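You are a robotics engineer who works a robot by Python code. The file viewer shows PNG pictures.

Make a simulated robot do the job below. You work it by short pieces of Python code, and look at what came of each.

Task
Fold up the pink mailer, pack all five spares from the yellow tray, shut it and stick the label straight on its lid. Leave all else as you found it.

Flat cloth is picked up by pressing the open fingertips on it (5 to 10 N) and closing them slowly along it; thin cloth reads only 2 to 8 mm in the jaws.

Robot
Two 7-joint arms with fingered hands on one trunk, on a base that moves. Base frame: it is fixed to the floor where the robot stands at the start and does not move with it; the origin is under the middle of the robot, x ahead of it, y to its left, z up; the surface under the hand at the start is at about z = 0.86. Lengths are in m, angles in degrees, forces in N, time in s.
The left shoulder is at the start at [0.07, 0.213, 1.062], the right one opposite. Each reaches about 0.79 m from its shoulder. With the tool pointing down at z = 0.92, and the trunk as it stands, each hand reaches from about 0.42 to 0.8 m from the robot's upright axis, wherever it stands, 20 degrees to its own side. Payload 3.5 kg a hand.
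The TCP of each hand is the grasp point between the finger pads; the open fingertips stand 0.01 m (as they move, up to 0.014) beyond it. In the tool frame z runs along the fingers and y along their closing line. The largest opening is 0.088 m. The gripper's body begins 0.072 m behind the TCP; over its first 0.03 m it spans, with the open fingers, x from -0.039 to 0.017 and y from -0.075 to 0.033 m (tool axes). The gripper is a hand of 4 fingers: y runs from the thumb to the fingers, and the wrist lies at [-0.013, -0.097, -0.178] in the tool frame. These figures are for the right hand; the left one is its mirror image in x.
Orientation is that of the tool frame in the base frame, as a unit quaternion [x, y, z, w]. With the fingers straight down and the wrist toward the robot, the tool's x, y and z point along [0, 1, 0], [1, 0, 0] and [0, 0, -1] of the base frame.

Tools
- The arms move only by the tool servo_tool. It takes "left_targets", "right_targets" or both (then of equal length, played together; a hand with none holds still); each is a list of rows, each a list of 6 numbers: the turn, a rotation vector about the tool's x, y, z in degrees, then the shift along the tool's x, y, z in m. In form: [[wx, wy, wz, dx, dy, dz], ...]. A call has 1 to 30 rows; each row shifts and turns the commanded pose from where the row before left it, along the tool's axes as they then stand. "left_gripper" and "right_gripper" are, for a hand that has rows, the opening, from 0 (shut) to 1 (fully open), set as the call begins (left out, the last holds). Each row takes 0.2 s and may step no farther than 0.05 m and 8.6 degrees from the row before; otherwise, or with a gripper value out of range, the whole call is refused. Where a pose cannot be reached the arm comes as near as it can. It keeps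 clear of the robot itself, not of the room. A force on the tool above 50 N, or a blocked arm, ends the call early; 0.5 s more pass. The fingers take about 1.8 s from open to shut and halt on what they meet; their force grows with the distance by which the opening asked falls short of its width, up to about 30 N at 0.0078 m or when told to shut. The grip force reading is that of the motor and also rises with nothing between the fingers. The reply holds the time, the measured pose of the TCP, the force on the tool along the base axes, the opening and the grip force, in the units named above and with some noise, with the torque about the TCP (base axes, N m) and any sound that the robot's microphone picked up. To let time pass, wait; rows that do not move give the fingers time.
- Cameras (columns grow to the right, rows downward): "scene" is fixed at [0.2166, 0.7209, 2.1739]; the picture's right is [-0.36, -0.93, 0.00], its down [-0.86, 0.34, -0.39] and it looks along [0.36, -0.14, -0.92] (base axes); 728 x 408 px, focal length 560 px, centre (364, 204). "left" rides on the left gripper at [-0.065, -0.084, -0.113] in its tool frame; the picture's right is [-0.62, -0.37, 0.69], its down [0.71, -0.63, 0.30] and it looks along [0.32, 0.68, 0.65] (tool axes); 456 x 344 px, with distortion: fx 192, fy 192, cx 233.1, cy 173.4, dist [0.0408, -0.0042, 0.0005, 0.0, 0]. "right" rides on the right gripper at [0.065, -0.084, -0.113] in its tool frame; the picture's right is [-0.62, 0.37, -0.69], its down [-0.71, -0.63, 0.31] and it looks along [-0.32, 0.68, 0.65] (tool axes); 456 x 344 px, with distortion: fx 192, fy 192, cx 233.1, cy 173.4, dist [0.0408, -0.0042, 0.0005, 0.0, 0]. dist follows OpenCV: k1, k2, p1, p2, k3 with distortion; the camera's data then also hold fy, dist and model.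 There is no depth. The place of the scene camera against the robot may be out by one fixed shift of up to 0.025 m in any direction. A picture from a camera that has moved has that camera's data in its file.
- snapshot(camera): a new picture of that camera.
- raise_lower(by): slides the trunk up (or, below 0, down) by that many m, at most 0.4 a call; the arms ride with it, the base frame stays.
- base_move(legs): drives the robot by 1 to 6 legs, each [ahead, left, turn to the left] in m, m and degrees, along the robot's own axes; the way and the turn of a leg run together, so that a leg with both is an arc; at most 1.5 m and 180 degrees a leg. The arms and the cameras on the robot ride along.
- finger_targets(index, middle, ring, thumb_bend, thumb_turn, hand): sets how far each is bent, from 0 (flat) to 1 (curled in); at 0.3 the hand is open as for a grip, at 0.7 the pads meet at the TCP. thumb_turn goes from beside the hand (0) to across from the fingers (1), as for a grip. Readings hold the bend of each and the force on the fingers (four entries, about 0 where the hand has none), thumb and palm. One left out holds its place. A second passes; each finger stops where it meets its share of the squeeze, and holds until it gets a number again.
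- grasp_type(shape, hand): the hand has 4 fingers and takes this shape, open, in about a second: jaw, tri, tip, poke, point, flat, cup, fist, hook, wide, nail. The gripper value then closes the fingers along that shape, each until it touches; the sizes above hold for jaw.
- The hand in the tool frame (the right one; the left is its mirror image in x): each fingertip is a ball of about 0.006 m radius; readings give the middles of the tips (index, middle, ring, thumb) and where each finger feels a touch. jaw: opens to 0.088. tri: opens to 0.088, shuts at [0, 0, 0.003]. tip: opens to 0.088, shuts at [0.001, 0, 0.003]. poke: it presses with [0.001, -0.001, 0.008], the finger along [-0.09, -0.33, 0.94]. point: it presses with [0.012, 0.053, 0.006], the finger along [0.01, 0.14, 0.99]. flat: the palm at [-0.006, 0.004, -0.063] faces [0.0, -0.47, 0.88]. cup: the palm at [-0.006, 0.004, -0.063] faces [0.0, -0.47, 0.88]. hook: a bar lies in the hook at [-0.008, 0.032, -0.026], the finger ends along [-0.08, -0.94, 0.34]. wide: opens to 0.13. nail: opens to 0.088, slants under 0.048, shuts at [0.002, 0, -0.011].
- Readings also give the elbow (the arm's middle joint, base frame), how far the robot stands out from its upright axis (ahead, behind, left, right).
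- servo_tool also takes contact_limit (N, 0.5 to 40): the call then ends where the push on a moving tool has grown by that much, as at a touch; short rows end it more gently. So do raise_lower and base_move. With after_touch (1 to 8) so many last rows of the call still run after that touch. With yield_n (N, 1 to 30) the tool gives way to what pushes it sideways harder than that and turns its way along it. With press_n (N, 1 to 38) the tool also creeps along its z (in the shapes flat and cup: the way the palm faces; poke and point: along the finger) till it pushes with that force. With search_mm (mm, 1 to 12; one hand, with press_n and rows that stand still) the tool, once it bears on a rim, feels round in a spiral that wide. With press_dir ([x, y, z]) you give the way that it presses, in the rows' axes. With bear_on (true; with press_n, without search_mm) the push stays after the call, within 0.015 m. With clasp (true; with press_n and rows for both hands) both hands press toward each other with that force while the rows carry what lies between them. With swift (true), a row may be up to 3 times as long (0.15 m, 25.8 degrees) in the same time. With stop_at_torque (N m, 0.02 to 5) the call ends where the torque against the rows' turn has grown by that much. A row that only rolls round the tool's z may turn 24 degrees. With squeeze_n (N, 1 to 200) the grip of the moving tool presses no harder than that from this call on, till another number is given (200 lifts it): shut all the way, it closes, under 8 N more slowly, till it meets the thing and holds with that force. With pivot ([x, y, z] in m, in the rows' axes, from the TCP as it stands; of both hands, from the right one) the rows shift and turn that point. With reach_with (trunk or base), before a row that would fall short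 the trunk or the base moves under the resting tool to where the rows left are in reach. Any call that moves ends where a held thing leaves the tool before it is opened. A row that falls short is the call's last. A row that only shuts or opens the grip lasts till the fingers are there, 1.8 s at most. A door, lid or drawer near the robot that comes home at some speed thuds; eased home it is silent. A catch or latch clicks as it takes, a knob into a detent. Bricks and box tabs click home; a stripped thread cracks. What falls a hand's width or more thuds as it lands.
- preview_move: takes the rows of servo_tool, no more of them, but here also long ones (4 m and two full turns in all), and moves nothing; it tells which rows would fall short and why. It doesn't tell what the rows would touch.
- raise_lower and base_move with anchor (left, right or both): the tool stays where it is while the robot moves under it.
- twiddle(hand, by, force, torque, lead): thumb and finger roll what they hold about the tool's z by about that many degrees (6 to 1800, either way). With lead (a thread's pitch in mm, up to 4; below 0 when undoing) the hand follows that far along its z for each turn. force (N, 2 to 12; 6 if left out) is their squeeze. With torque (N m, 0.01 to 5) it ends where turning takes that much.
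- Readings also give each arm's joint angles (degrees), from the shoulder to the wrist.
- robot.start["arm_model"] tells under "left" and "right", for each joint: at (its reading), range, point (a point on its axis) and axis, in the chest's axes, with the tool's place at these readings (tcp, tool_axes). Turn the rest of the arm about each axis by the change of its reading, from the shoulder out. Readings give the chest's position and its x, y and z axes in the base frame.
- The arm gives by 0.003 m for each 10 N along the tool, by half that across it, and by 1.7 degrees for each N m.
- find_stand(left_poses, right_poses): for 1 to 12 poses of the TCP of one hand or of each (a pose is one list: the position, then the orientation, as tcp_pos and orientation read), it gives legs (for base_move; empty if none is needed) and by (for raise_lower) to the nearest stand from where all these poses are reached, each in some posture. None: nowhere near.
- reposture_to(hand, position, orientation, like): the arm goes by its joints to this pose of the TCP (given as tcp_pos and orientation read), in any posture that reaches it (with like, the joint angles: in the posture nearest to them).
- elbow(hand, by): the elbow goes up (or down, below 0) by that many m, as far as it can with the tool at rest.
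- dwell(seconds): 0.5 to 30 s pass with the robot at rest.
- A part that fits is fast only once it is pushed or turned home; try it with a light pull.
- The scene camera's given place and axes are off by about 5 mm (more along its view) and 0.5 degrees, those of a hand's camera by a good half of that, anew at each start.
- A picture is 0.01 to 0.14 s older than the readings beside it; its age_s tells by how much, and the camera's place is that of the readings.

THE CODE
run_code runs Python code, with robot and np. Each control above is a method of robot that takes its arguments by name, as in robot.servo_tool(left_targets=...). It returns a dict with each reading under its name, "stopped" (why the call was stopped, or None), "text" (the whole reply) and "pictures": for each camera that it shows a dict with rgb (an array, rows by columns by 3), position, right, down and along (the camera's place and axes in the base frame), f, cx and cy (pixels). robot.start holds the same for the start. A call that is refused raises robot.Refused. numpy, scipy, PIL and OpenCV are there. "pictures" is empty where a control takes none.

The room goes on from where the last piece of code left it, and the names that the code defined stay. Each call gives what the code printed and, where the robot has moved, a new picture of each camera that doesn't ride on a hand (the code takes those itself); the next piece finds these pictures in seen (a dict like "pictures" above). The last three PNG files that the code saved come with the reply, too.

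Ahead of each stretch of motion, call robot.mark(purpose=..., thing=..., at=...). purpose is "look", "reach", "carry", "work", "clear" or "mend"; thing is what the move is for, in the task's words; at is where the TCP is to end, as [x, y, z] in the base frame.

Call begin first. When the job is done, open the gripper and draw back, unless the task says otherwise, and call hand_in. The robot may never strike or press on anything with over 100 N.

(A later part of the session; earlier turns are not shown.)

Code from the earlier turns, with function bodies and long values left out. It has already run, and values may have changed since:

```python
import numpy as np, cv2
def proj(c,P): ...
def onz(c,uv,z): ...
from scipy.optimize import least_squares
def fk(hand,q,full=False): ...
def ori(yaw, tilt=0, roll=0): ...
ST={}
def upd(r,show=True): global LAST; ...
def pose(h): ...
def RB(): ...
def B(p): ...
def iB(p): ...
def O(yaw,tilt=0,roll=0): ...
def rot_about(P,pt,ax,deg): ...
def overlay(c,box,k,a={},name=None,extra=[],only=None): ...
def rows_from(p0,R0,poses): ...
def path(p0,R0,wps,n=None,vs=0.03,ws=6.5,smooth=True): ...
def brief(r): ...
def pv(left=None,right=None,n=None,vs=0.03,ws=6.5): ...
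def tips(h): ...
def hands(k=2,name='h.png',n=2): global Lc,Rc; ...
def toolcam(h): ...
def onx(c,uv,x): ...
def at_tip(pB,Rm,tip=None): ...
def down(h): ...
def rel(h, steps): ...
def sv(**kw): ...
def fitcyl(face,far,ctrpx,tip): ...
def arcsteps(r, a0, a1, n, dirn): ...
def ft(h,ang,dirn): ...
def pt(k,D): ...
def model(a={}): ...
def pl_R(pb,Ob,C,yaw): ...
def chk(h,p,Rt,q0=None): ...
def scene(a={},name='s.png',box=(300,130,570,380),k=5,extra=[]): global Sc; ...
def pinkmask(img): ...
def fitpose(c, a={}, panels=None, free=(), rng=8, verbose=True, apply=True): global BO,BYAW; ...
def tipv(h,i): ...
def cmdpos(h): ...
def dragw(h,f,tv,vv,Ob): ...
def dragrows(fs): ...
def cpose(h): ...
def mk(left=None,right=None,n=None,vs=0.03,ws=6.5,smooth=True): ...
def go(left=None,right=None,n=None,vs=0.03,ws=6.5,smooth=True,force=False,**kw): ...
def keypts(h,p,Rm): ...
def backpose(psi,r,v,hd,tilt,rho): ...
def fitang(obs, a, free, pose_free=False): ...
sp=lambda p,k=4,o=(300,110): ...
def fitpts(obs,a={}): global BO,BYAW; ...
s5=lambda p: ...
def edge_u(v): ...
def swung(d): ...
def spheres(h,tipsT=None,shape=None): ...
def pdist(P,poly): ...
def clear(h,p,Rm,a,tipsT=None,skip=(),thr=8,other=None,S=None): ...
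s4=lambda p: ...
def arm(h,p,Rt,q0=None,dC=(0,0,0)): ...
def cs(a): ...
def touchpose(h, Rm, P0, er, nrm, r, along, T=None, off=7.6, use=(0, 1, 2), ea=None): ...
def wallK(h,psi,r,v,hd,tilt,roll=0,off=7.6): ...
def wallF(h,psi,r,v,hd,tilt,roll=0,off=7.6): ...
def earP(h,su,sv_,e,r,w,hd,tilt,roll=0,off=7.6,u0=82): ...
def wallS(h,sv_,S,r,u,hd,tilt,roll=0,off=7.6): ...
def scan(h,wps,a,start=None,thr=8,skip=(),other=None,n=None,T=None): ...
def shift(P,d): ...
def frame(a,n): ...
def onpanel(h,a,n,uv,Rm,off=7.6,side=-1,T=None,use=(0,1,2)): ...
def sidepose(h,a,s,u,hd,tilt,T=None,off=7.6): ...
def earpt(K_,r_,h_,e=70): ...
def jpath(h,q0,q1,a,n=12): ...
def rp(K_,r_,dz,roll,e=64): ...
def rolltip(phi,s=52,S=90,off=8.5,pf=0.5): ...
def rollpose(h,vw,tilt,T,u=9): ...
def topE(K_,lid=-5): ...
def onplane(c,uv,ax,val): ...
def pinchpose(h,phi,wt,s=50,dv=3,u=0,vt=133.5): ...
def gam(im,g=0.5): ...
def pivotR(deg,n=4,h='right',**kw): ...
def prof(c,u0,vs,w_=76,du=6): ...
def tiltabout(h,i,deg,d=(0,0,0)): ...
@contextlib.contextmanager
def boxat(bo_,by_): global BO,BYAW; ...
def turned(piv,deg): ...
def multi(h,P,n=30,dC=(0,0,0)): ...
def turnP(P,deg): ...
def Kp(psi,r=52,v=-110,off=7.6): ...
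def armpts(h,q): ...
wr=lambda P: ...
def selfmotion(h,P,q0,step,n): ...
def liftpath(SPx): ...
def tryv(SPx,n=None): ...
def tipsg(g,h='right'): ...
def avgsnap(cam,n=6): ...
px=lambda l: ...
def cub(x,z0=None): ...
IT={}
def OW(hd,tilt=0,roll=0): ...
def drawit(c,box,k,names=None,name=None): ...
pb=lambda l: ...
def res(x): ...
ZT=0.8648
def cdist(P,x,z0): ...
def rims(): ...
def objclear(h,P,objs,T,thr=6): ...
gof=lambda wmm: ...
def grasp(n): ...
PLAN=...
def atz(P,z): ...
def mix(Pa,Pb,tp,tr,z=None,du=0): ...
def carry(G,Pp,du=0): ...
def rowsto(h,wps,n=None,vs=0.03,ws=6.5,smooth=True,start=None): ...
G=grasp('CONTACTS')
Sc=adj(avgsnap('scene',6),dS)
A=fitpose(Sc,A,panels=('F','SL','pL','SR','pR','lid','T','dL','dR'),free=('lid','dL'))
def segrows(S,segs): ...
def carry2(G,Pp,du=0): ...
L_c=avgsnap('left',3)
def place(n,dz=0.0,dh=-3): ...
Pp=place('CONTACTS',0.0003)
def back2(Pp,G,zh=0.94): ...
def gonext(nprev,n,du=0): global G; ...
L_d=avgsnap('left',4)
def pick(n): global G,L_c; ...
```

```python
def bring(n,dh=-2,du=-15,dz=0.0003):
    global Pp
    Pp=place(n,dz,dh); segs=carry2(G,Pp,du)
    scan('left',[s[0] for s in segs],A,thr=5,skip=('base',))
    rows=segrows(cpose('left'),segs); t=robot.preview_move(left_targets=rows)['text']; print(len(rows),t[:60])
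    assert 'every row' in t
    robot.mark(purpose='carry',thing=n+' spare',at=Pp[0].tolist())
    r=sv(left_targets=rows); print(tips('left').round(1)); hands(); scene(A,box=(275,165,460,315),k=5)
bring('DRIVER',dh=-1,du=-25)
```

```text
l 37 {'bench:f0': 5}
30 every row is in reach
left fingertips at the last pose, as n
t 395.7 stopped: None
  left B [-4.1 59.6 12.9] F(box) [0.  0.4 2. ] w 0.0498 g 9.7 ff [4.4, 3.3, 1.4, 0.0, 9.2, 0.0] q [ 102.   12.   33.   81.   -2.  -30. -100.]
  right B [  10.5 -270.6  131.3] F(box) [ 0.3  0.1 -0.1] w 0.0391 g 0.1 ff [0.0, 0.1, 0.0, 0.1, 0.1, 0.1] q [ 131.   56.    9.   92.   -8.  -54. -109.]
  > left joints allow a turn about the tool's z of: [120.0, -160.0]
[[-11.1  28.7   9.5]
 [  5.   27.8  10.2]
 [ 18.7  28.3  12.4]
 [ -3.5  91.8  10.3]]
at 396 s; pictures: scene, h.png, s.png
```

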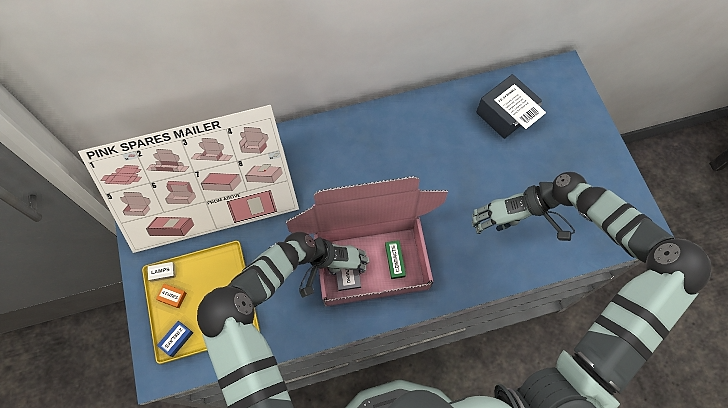

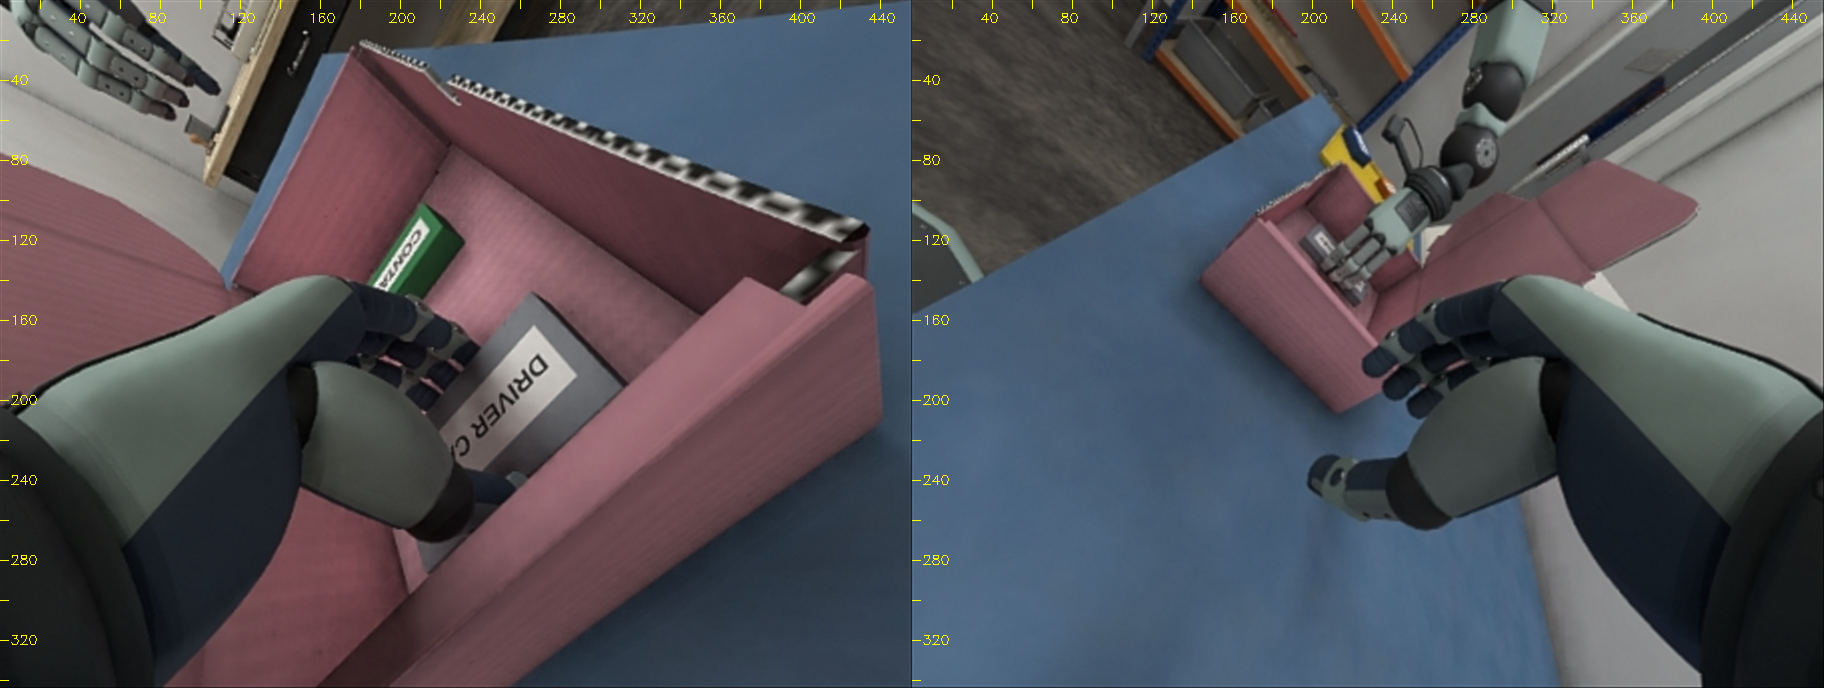

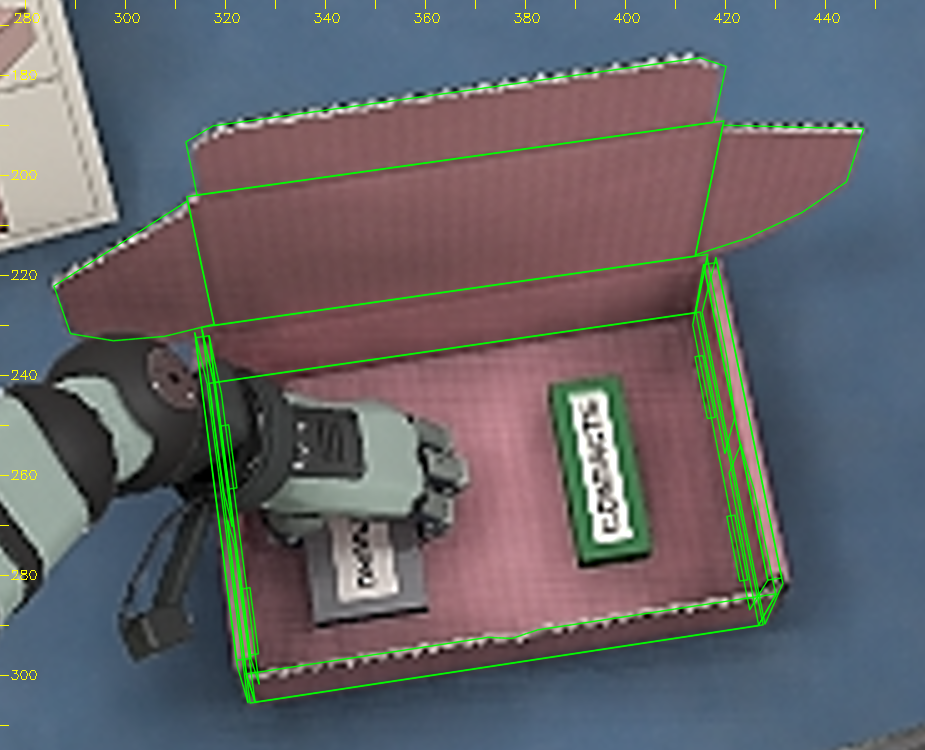

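```python
r=gonext('DRIVER','RELAYS')
L_e=avgsnap('left',4); drawit(L_e,(100,80,400,344),4,names=['RELAYS','FUSES','LAMPS'],name='l2.png'); scene(A,box=(275,165,460,315),k=6)
```

```text
27 every row is in reach
left fingertips at the last pose, as n
t 402.6 stopped: None
  left B [-102.5  467.8   77.8] F(box) [ 0.3 -0.1  0.9] w 0.0634 g 0.1 ff [0.1, 0.1, 0.0, 0.1, 0.1, 0.0] q [141.  60.   6. 115.  40.  30. -14.]
  right B [  10.6 -269.9  131.5] F(box) [-0.2  0.3  0.2] w 0.0391 g 0.0 ff [0.0, 0.0, 0.1, 0.1, 0.1, 0.1] q [ 130.   56.    9.   92.   -9.  -54. -109.]
  > left joints allow a turn about the tool's z of: [240.0, -220.0]
at 403 s; pictures: scene, l2.png, s.png
```

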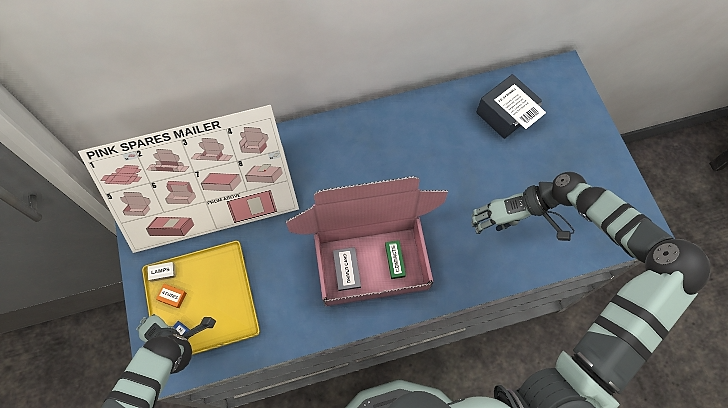

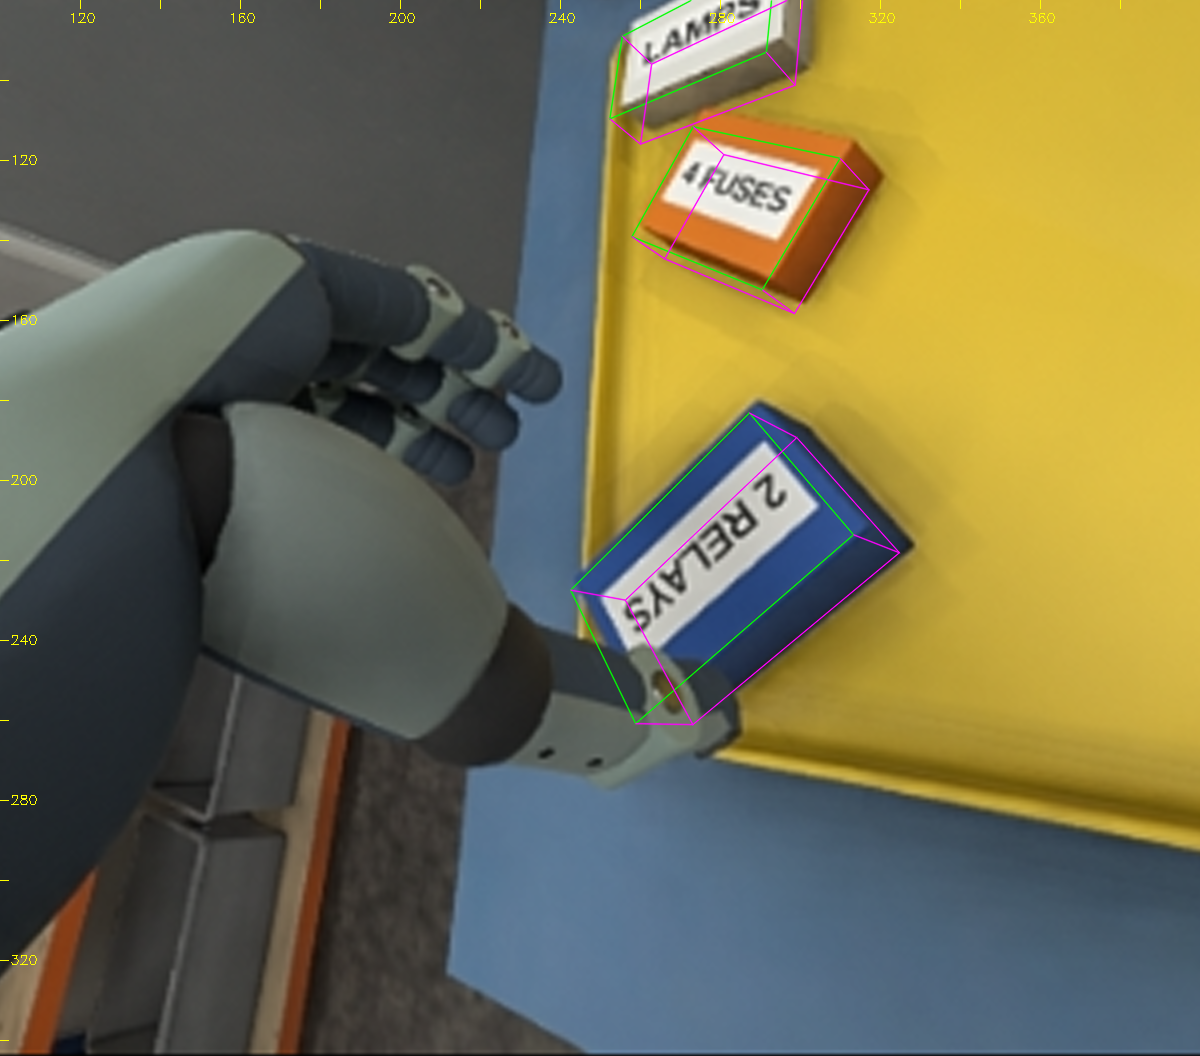

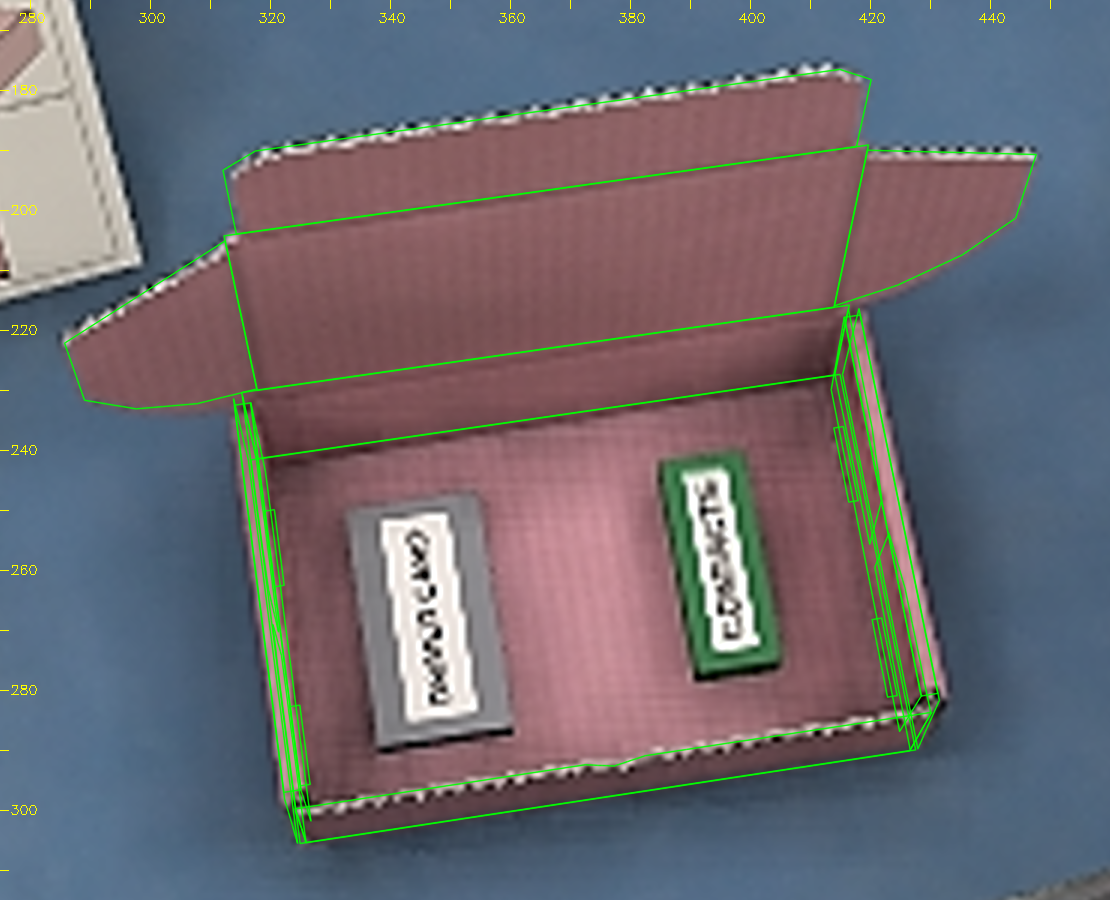

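```python
ps=lambda l:np.array(l,float)/6+[275,165]
for n,l in (('DRIVER',[(346,510),(478,494),(512,728),(376,746)]),('CONTACTS',[(658,461),(744,451),(780,662),(693,672)])):
    Q=iB(onz(Sc,ps(l),0.878)); print(n,Q[:,:2].round().tolist(),Q.mean(0).round(1))
IT['RELAYS'][:2]+=[0.002,-0.0015]; PLAN['RELAYS'].update(zc=0.8805,op=54)
objs={k:(IT[k],ZT) for k in ('RELAYS','FUSES','LAMPS')}; objs.update(rims()); print(objclear('left',grasp('RELAYS'),objs,tipsg(gof(54),'left')))
pick('RELAYS')
```

```text
DRIVER [[49.0, 88.0], [47.0, 34.0], [-52.0, 35.0], [-51.0, 89.0]] [-1.8 61.6 15. ]
CONTACTS [[50.0, -42.0], [49.0, -77.0], [-42.0, -76.0], [-40.0, -41.0]] [  4.3 -58.9  15. ]
{}
t 403.8 stopped: None
  left B [-102.5  467.1   21. ] F(box) [1.  0.4 0. ] w 0.0564 g 0.1 ff [0.0, 0.1, 0.1, 0.0, 0.0, 0.0] q [126.  58.  10. 110.  30.  33. -16.]
  right B [  10.8 -268.3  130.1] F(box) [-0.4  0.4 -0.3] w 0.0391 g 0.0 ff [0.0, 0.0, 0.0, 0.0, 0.0, 0.0] q [ 130.   56.    9.   92.   -9.  -54. -109.]
  > left joints allow a turn about the tool's z of: [230.0, -230.0]
[-0.001   0.0007  0.0005] [0.8803 0.8813 0.884  0.8804]
t 405.5 stopped: None
  left B [-102.1  467.3   21.1] F(box) [ 0.5  0.6 -0.1] w 0.0342 g 10.3 ff [5.6, 3.5, 1.9, 0.0, 9.4, 0.0] q [126.  58.  10. 110.  30.  33. -16.]
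  right B [  11.  -268.2  130.1] F(box) [-0.1  0.3 -0.1] w 0.0391 g 0.1 ff [0.0, 0.0, 0.1, 0.0, 0.0, 0.0] q [ 130.   56.    9.   92.   -9.  -54. -109.]
  > left joints allow a turn about the tool's z of: [230.0, -230.0]
[[-0.0043  0.0219  0.0034]
 [ 0.0098  0.0213  0.0029]
 [ 0.0227  0.0224  0.    ]
 [ 0.     -0.0257  0.0035]]
at 406 s; pictures: scene, l2.png
```

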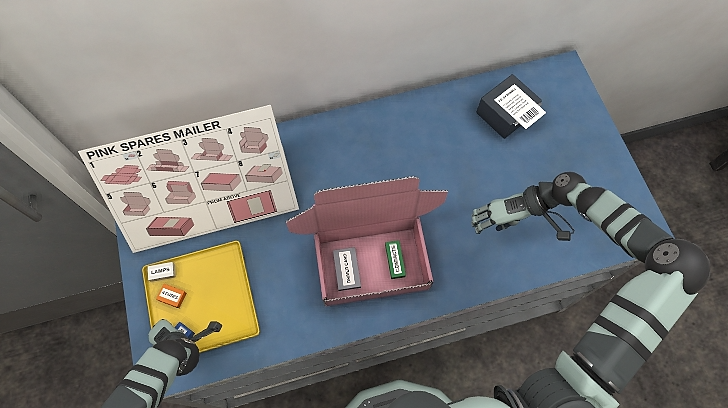

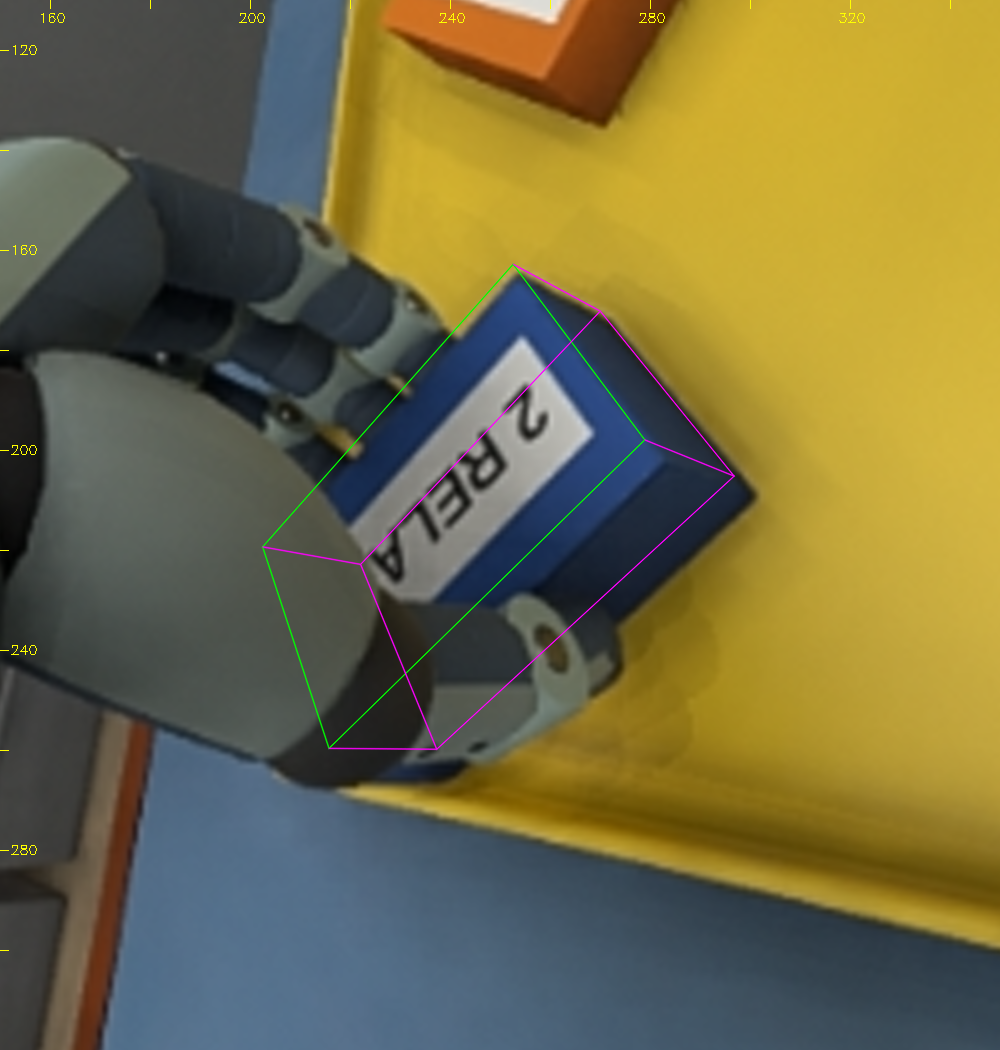

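```python
def segrows(S,segs,vs=0.046,ws=8.2):
    P=[]; cur=S
    for W,n in segs:
        if n is None: n=len(path(*cur,[W],None,vs,ws,False))
        P+=path(*cur,[W],n,smooth=False); cur=W
    return rows_from(*S,P)
PLAN['RELAYS'].update(uv=(-2,-4))
bring('RELAYS',dh=-1,du=0,dz=0.0008)
```

```text
27 every row is in reach
left fingertips at the last pose, as n
t 411.3 stopped: None
  left B [-3.3 -5.2 20.3] F(box) [-0.2 -0.  -0.7] w 0.0345 g 9.4 ff [5.3, 3.2, 1.5, 0.0, 10.1, 0.0] q [102.   5.  36.  80.  -1. -27. -94.]
  right B [  10.8 -269.9  130.2] F(box) [0.2 0.2 0. ] w 0.0391 g 0.0 ff [0.0, 0.1, 0.1, 0.0, 0.0, 0.0] q [ 131.   56.    9.   92.   -8.  -54. -109.]
  > left joints allow a turn about the tool's z of: [80.0, -140.0]
[[ -7.4 -27.   17.1]
 [  6.2 -27.7  17.2]
 [ 19.1 -27.9  20.5]
 [ -2.8  20.6  18.5]]
at 411 s; pictures: scene, h.png, s.png
```

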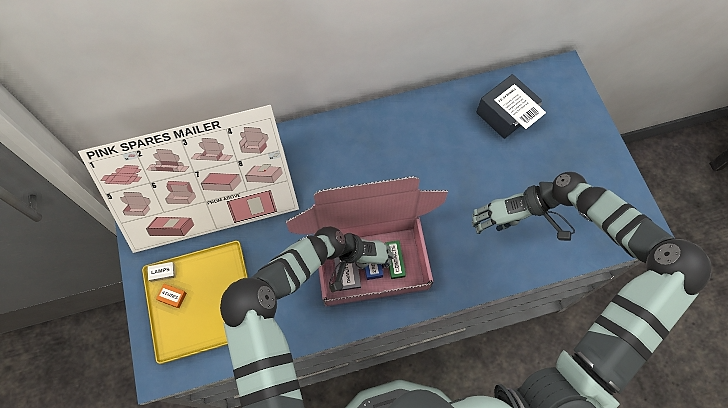

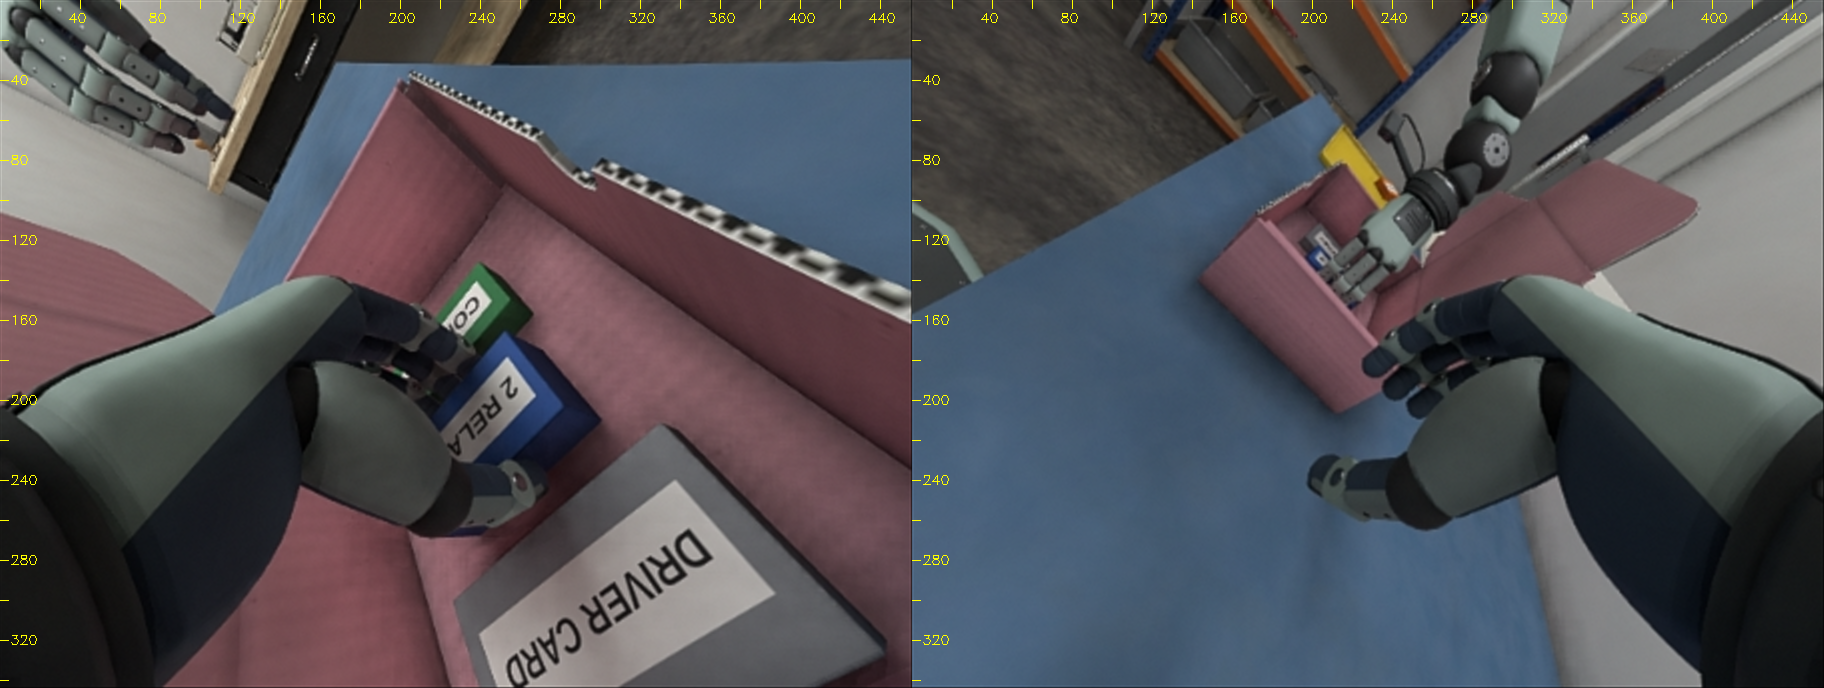

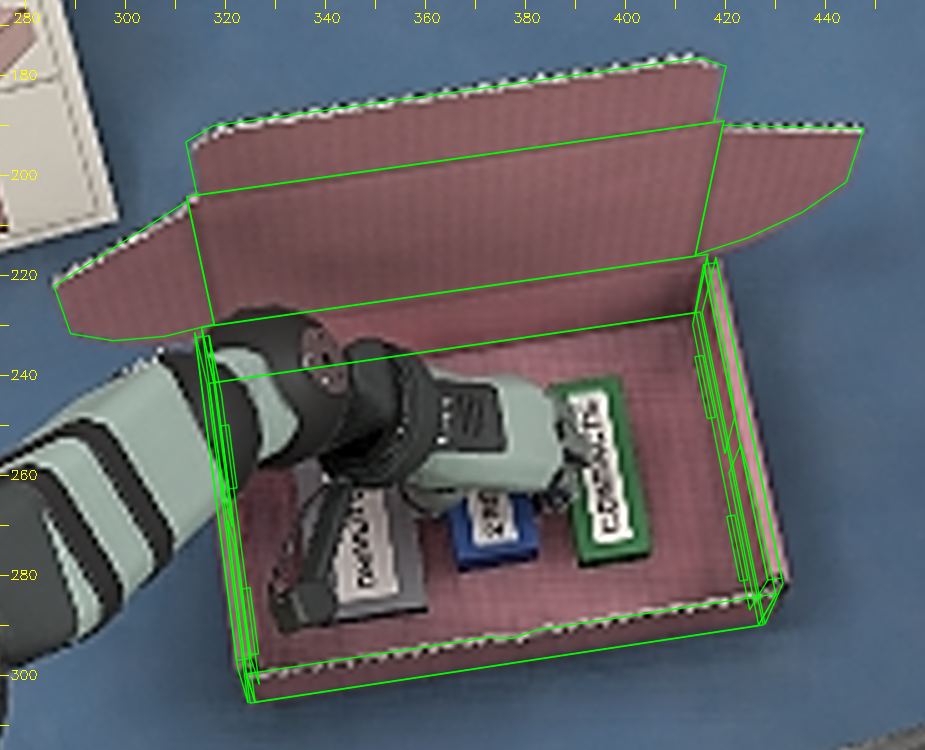

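```python
IT['RELAYS'][4]=36.5
for n in ('FUSES','LAMPS'): IT[n][:2]+=[0.002,-0.001]
r=gonext('RELAYS','FUSES')
L_f=avgsnap('left',4); drawit(L_f,(150,100,360,310),6,names=['FUSES','LAMPS'],name='l2.png'); scene(A,box=(275,165,460,315),k=5)
```

```text
18 every row is in reach
left fingertips at the last pose, as n
t 416.8 stopped: None
  left B [ -3.5 470.6  76.4] F(box) [-0.2 -0.   0.2] w 0.0447 g 0.1 ff [0.0, 0.1, 0.0, 0.0, 0.1, 0.1] q [118.  56.  16.  74.   2. -32. -85.]
  right B [  11.  -270.1  130.7] F(box) [-0.4  0.4  0.6] w 0.0391 g 0.1 ff [0.0, 0.1, 0.0, 0.0, 0.1, 0.0] q [ 130.   56.    9.   92.   -9.  -54. -109.]
  > left joints allow a turn about the tool's z of: [50.0, -140.0]
at 417 s; pictures: scene, l2.png, s.png
```

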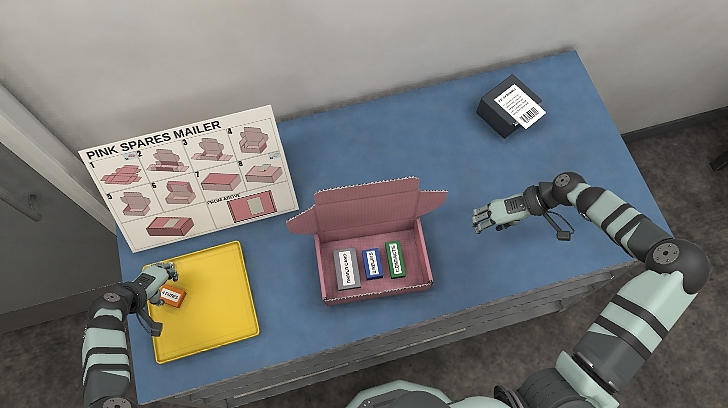

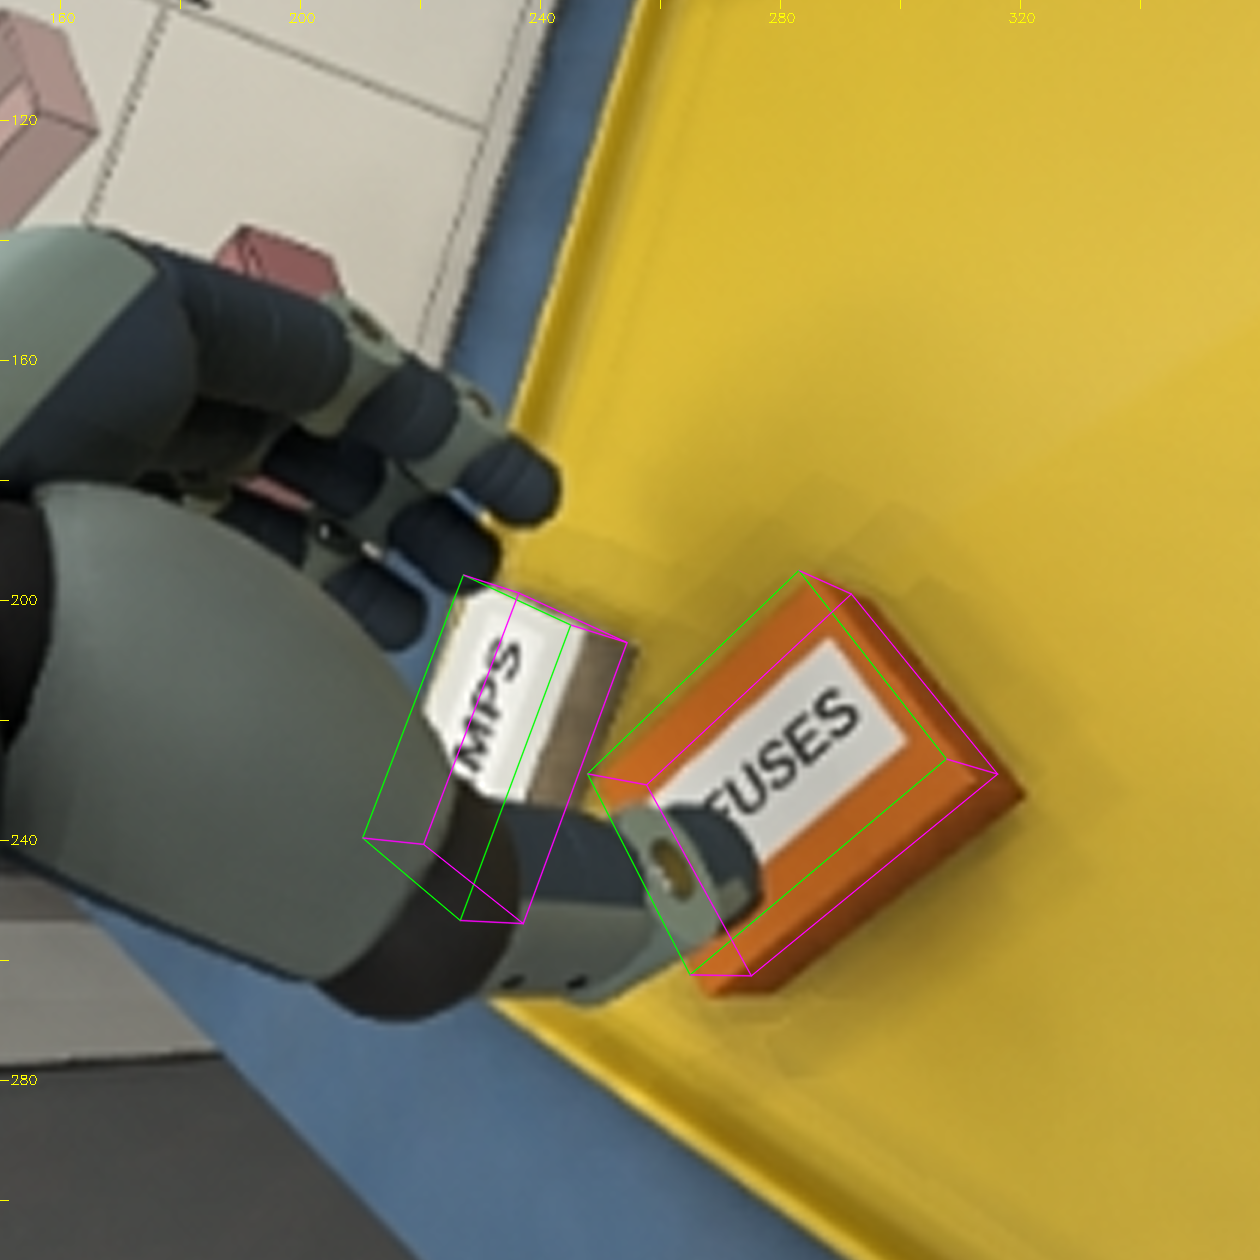

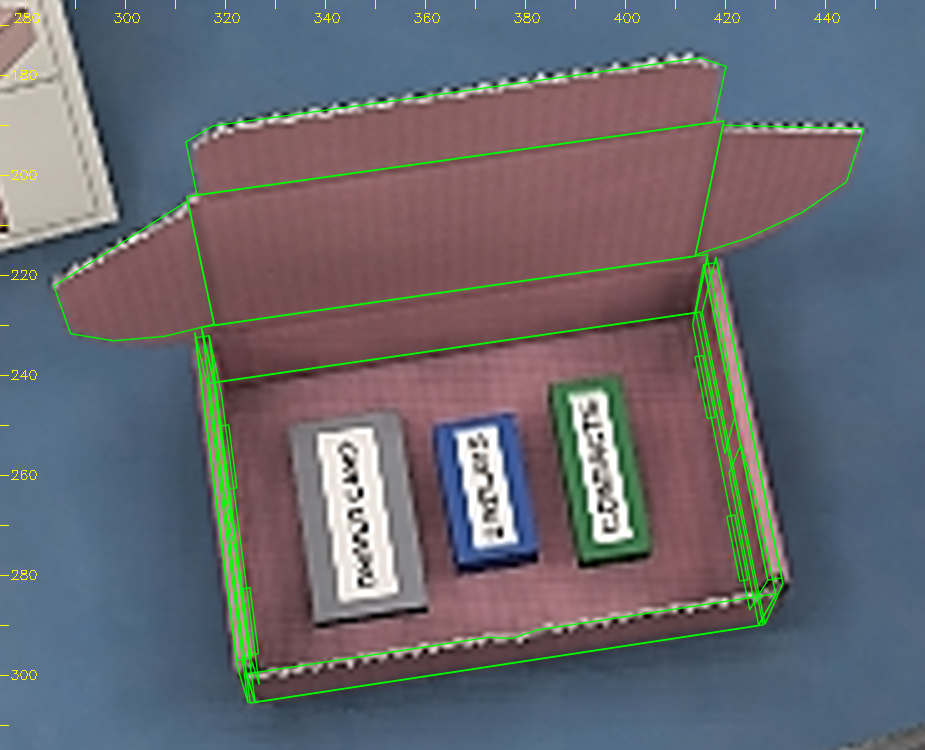

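```python
def refit(n,views,wprior=1.0):
    x0=IT[n].copy(); ob=[]
    for c,top,bot in views:
        U=proj(c,cub(x0))
        ob+=[(c,int(np.argmin(np.linalg.norm(U[:4]-p,axis=1))),p) for p in top]+[(c,4+int(np.argmin(np.linalg.norm(U[4:]-p,axis=1))),p) for p in bot]
    f=lambda x:np.r_[np.concatenate([proj(c,cub(x)[i])[0]-p for c,i,p in ob]),(x-x0)/np.array([0.004,0.004,1.0,1,1,4])*wprior]
    o=least_squares(f,x0,x_scale=[1e-3,1e-3,1,1,1,1]); IT[n]=o.x; print(n,o.x.round(4),(o.x-x0).round(4),np.abs(o.fun).max().round(1))
pf=lambda l:np.array(l,float)/6+[150,100]; pd_=lambda l:np.array(l,float)/4+[100,80]
refit('FUSES',[(L_f,pf([(797,578),(975,778),(705,993),(592,778)]),pf([(1023,795),(765,993),(852,597)]))])
refit('LAMPS',[(L_f,pf([(463,590),(587,630)]),pf([(637,648)])),(L_d,pd_([(476,258),(578,267)]),pd_([(609,290)]))])
PLAN['FUSES'].update(zc=0.8765,op=51,dx=-9)
objs={k:(IT[k],ZT) for k in ('FUSES','LAMPS')}; objs.update(rims()); print(objclear('left',grasp('FUSES'),objs,tipsg(gof(51),'left'),thr=8))
```

```text
FUSES [ 0.6586  1.0199 49.2528 55.0755 40.5613 18.1915] [-0.0026  0.0014  0.1931 -0.2212  1.8721  0.1915] 1.9
LAMPS [ 0.7281  1.0278 78.7308 60.4053 36.1331 16.8427] [-0.0008  0.0012  0.0874  0.0951  1.291  -1.1573] 1.6
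{'FUSES:f0': 6.1, 'FUSES:f1': 7.2, 'FUSES:f2': 6.2, 'FUSES:th': 5.6, 'LAMPS:f2': 4.3}
at 417 s; pictures: none, as the robot has not moved
```

```python
PLAN['FUSES'].update(zc=0.8755,op=52)
pick('FUSES')
```

```text
t 418.0 stopped: None
  left B [ -7.5 469.8  15. ] F(box) [ 0.  -0.2 -0.2] w 0.0526 g 0.1 ff [0.0, 0.0, 0.0, 0.0, 0.0, 0.1] q [104.  55.  21.  68.  -6. -29. -84.]
  right B [  10.9 -270.2  130.6] F(box) [0.5 0.2 0.2] w 0.0391 g 0.1 ff [0.0, 0.0, 0.1, 0.0, 0.1, 0.0] q [ 130.   56.    9.   92.   -9.  -54. -109.]
  > left joints allow a turn about the tool's z of: [40.0, -140.0]
[-0.0008 -0.0013 -0.0005] [0.8751 0.8747 0.8785 0.8751]
t 419.3 stopped: None
  left B [ -7.2 469.8  15.4] F(box) [-0.3 -0.3 -0.7] w 0.0354 g 9.3 ff [3.9, 2.1, 1.6, 0.1, 7.5, 0.0] q [104.  55.  21.  68.  -6. -29. -84.]
  right B [  10.9 -270.2  130.6] F(box) [-0.3 -0.4  0.4] w 0.0391 g 0.1 ff [0.0, 0.0, 0.0, 0.0, 0.0, 0.0] q [ 130.   56.    9.   92.   -9.  -54. -109.]
  > left joints allow a turn about the tool's z of: [40.0, -140.0]
[[-0.0046  0.0227  0.0023]
 [ 0.0094  0.0239  0.0028]
 [ 0.0227  0.0219 -0.0011]
 [-0.0003 -0.0267  0.0013]]
at 419 s; pictures: scene, l2.png
```

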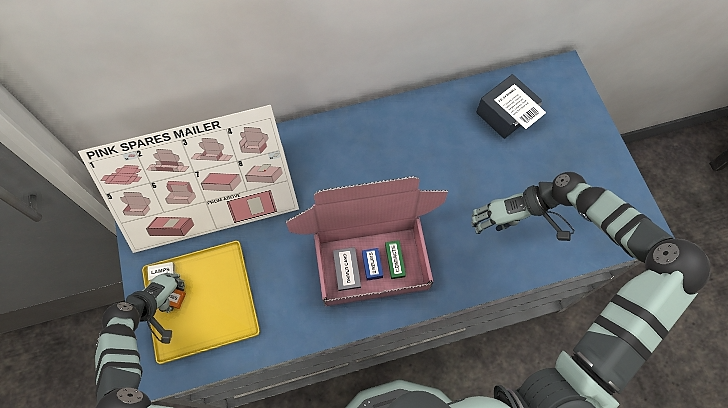

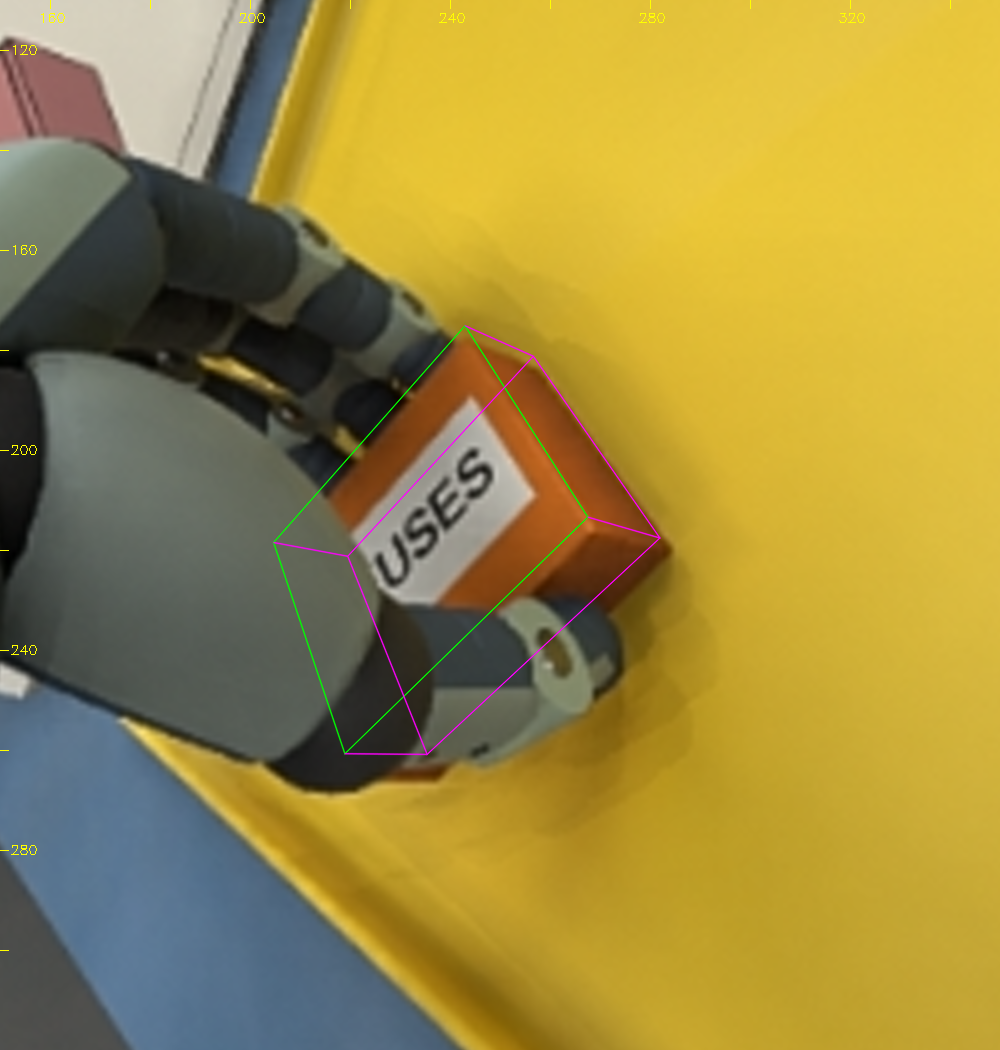

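```python
PLAN['FUSES'].update(uv=(-2,58),z0=0.878)
bring('FUSES',dh=-2,du=-15,dz=0.0002)
```

```text
20 every row is in reach
left fingertips at the last pose, as n
t 423.8 stopped: None
  left B [-9.3 57.2 29.5] F(box) [ 0.2  0.  -0.1] w 0.0329 g 9.9 ff [4.9, 3.4, 0.9, 0.0, 9.4, 0.0] q [105.  13.  32.  85.  -2. -30. -99.]
  right B [  10.8 -270.6  130.5] F(box) [-0.1 -1.3 -0.7] w 0.0391 g 0.0 ff [0.0, 0.1, 0.1, 0.1, 0.1, 0.0] q [ 131.   56.    9.   92.   -8.  -54. -109.]
  > left joints allow a turn about the tool's z of: [130.0, -160.0]
[[-15.5  35.3  27. ]
 [ -1.1  34.6  26.6]
 [ 12.6  34.5  30.5]
 [ -9.   83.2  26.2]]
at 424 s; pictures: scene, h.png, s.png
```

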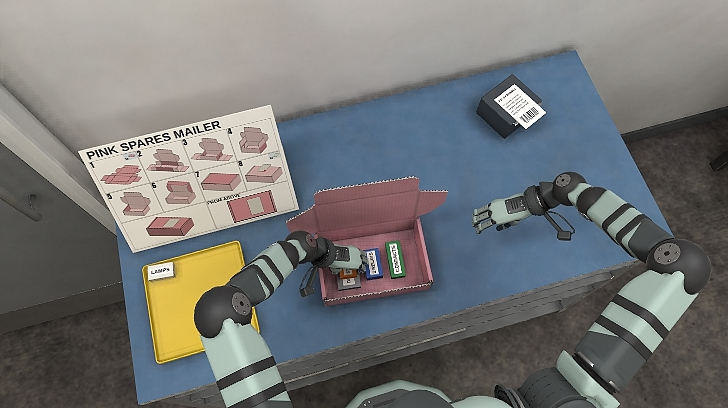

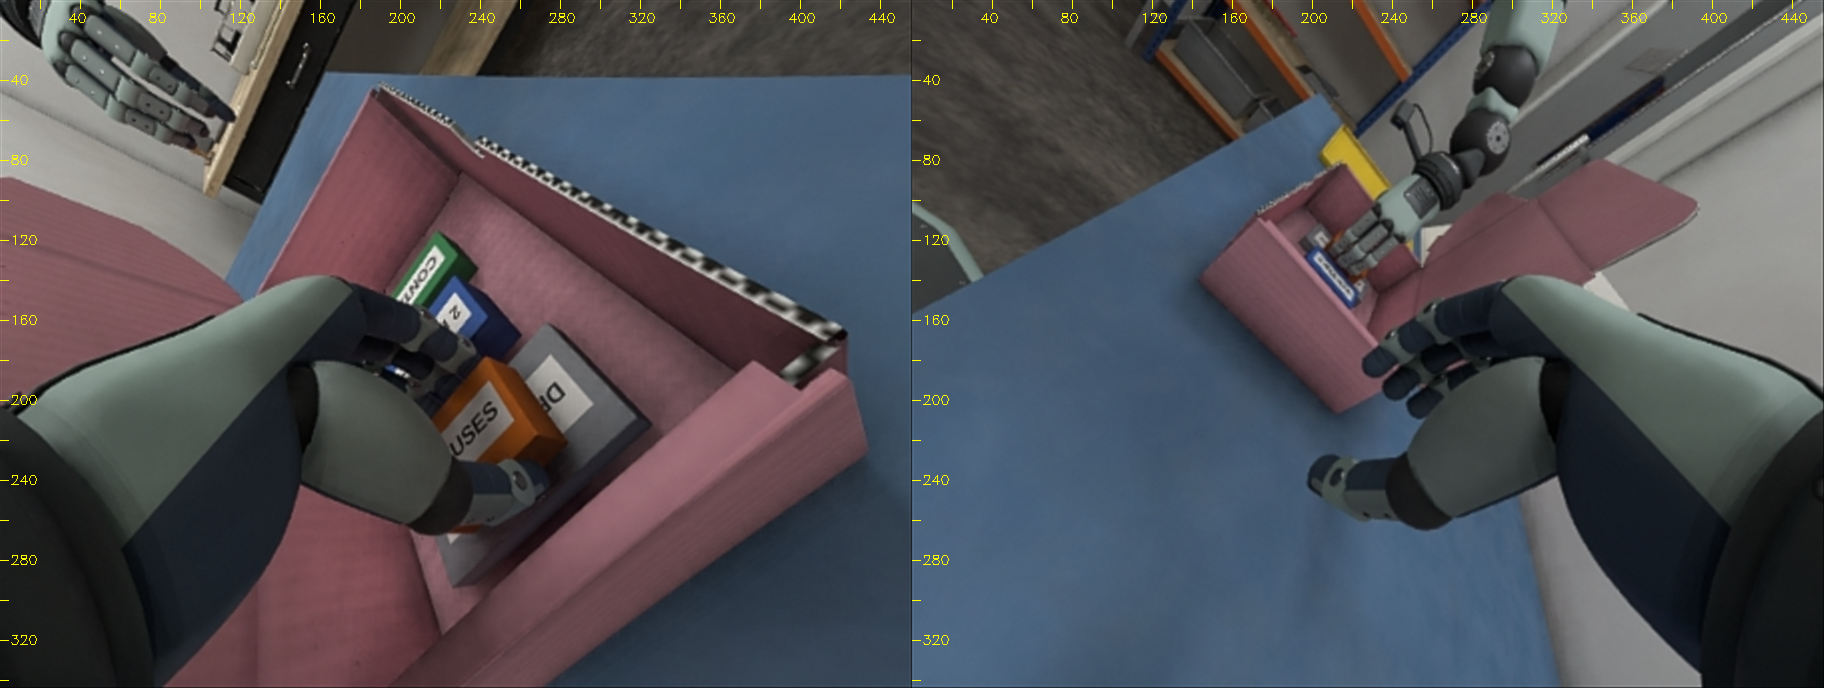

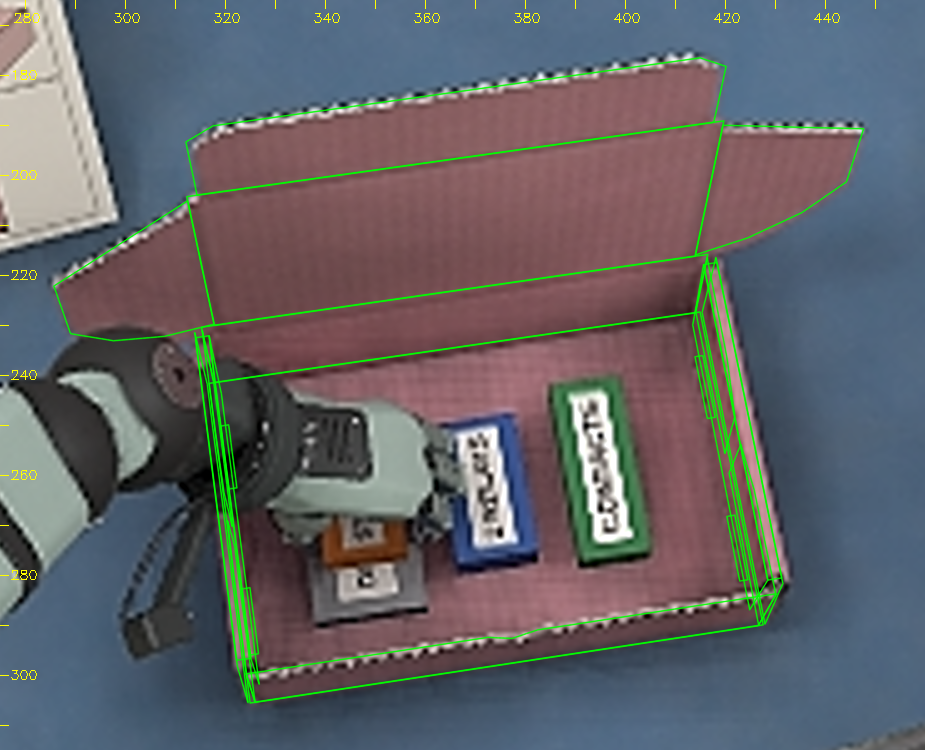

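```python
IT['FUSES'][4]=39
r=gonext('FUSES','LAMPS')
L_g=avgsnap('left',5); im=drawit(L_g,(210,130,350,280),9,names=['LAMPS'],name='l2.png'); scene(A,box=(275,165,460,315),k=5)
```

```text
l 10 {'dL:f2': 3}
20 every row is in reach
left fingertips at the last pose, as n
t 429.1 stopped: None
  left B [ 61.3 497.4  77.7] F(box) [ 0.3  0.1 -0.2] w 0.0483 g 0.0 ff [0.0, 0.1, 0.1, 0.1, 0.1, 0.0] q [111.  51.  24.  68.   6. -13. -60.]
  right B [  10.7 -268.1  129.4] F(box) [ 0.2 -0.2 -0.3] w 0.0391 g 0.1 ff [0.1, 0.0, 0.1, 0.1, 0.1, 0.1] q [ 130.   56.    9.   92.   -9.  -54. -109.]
  > left joints allow a turn about the tool's z of: [40.0, -90.0]
at 429 s; pictures: scene, l2.png, s.png
```

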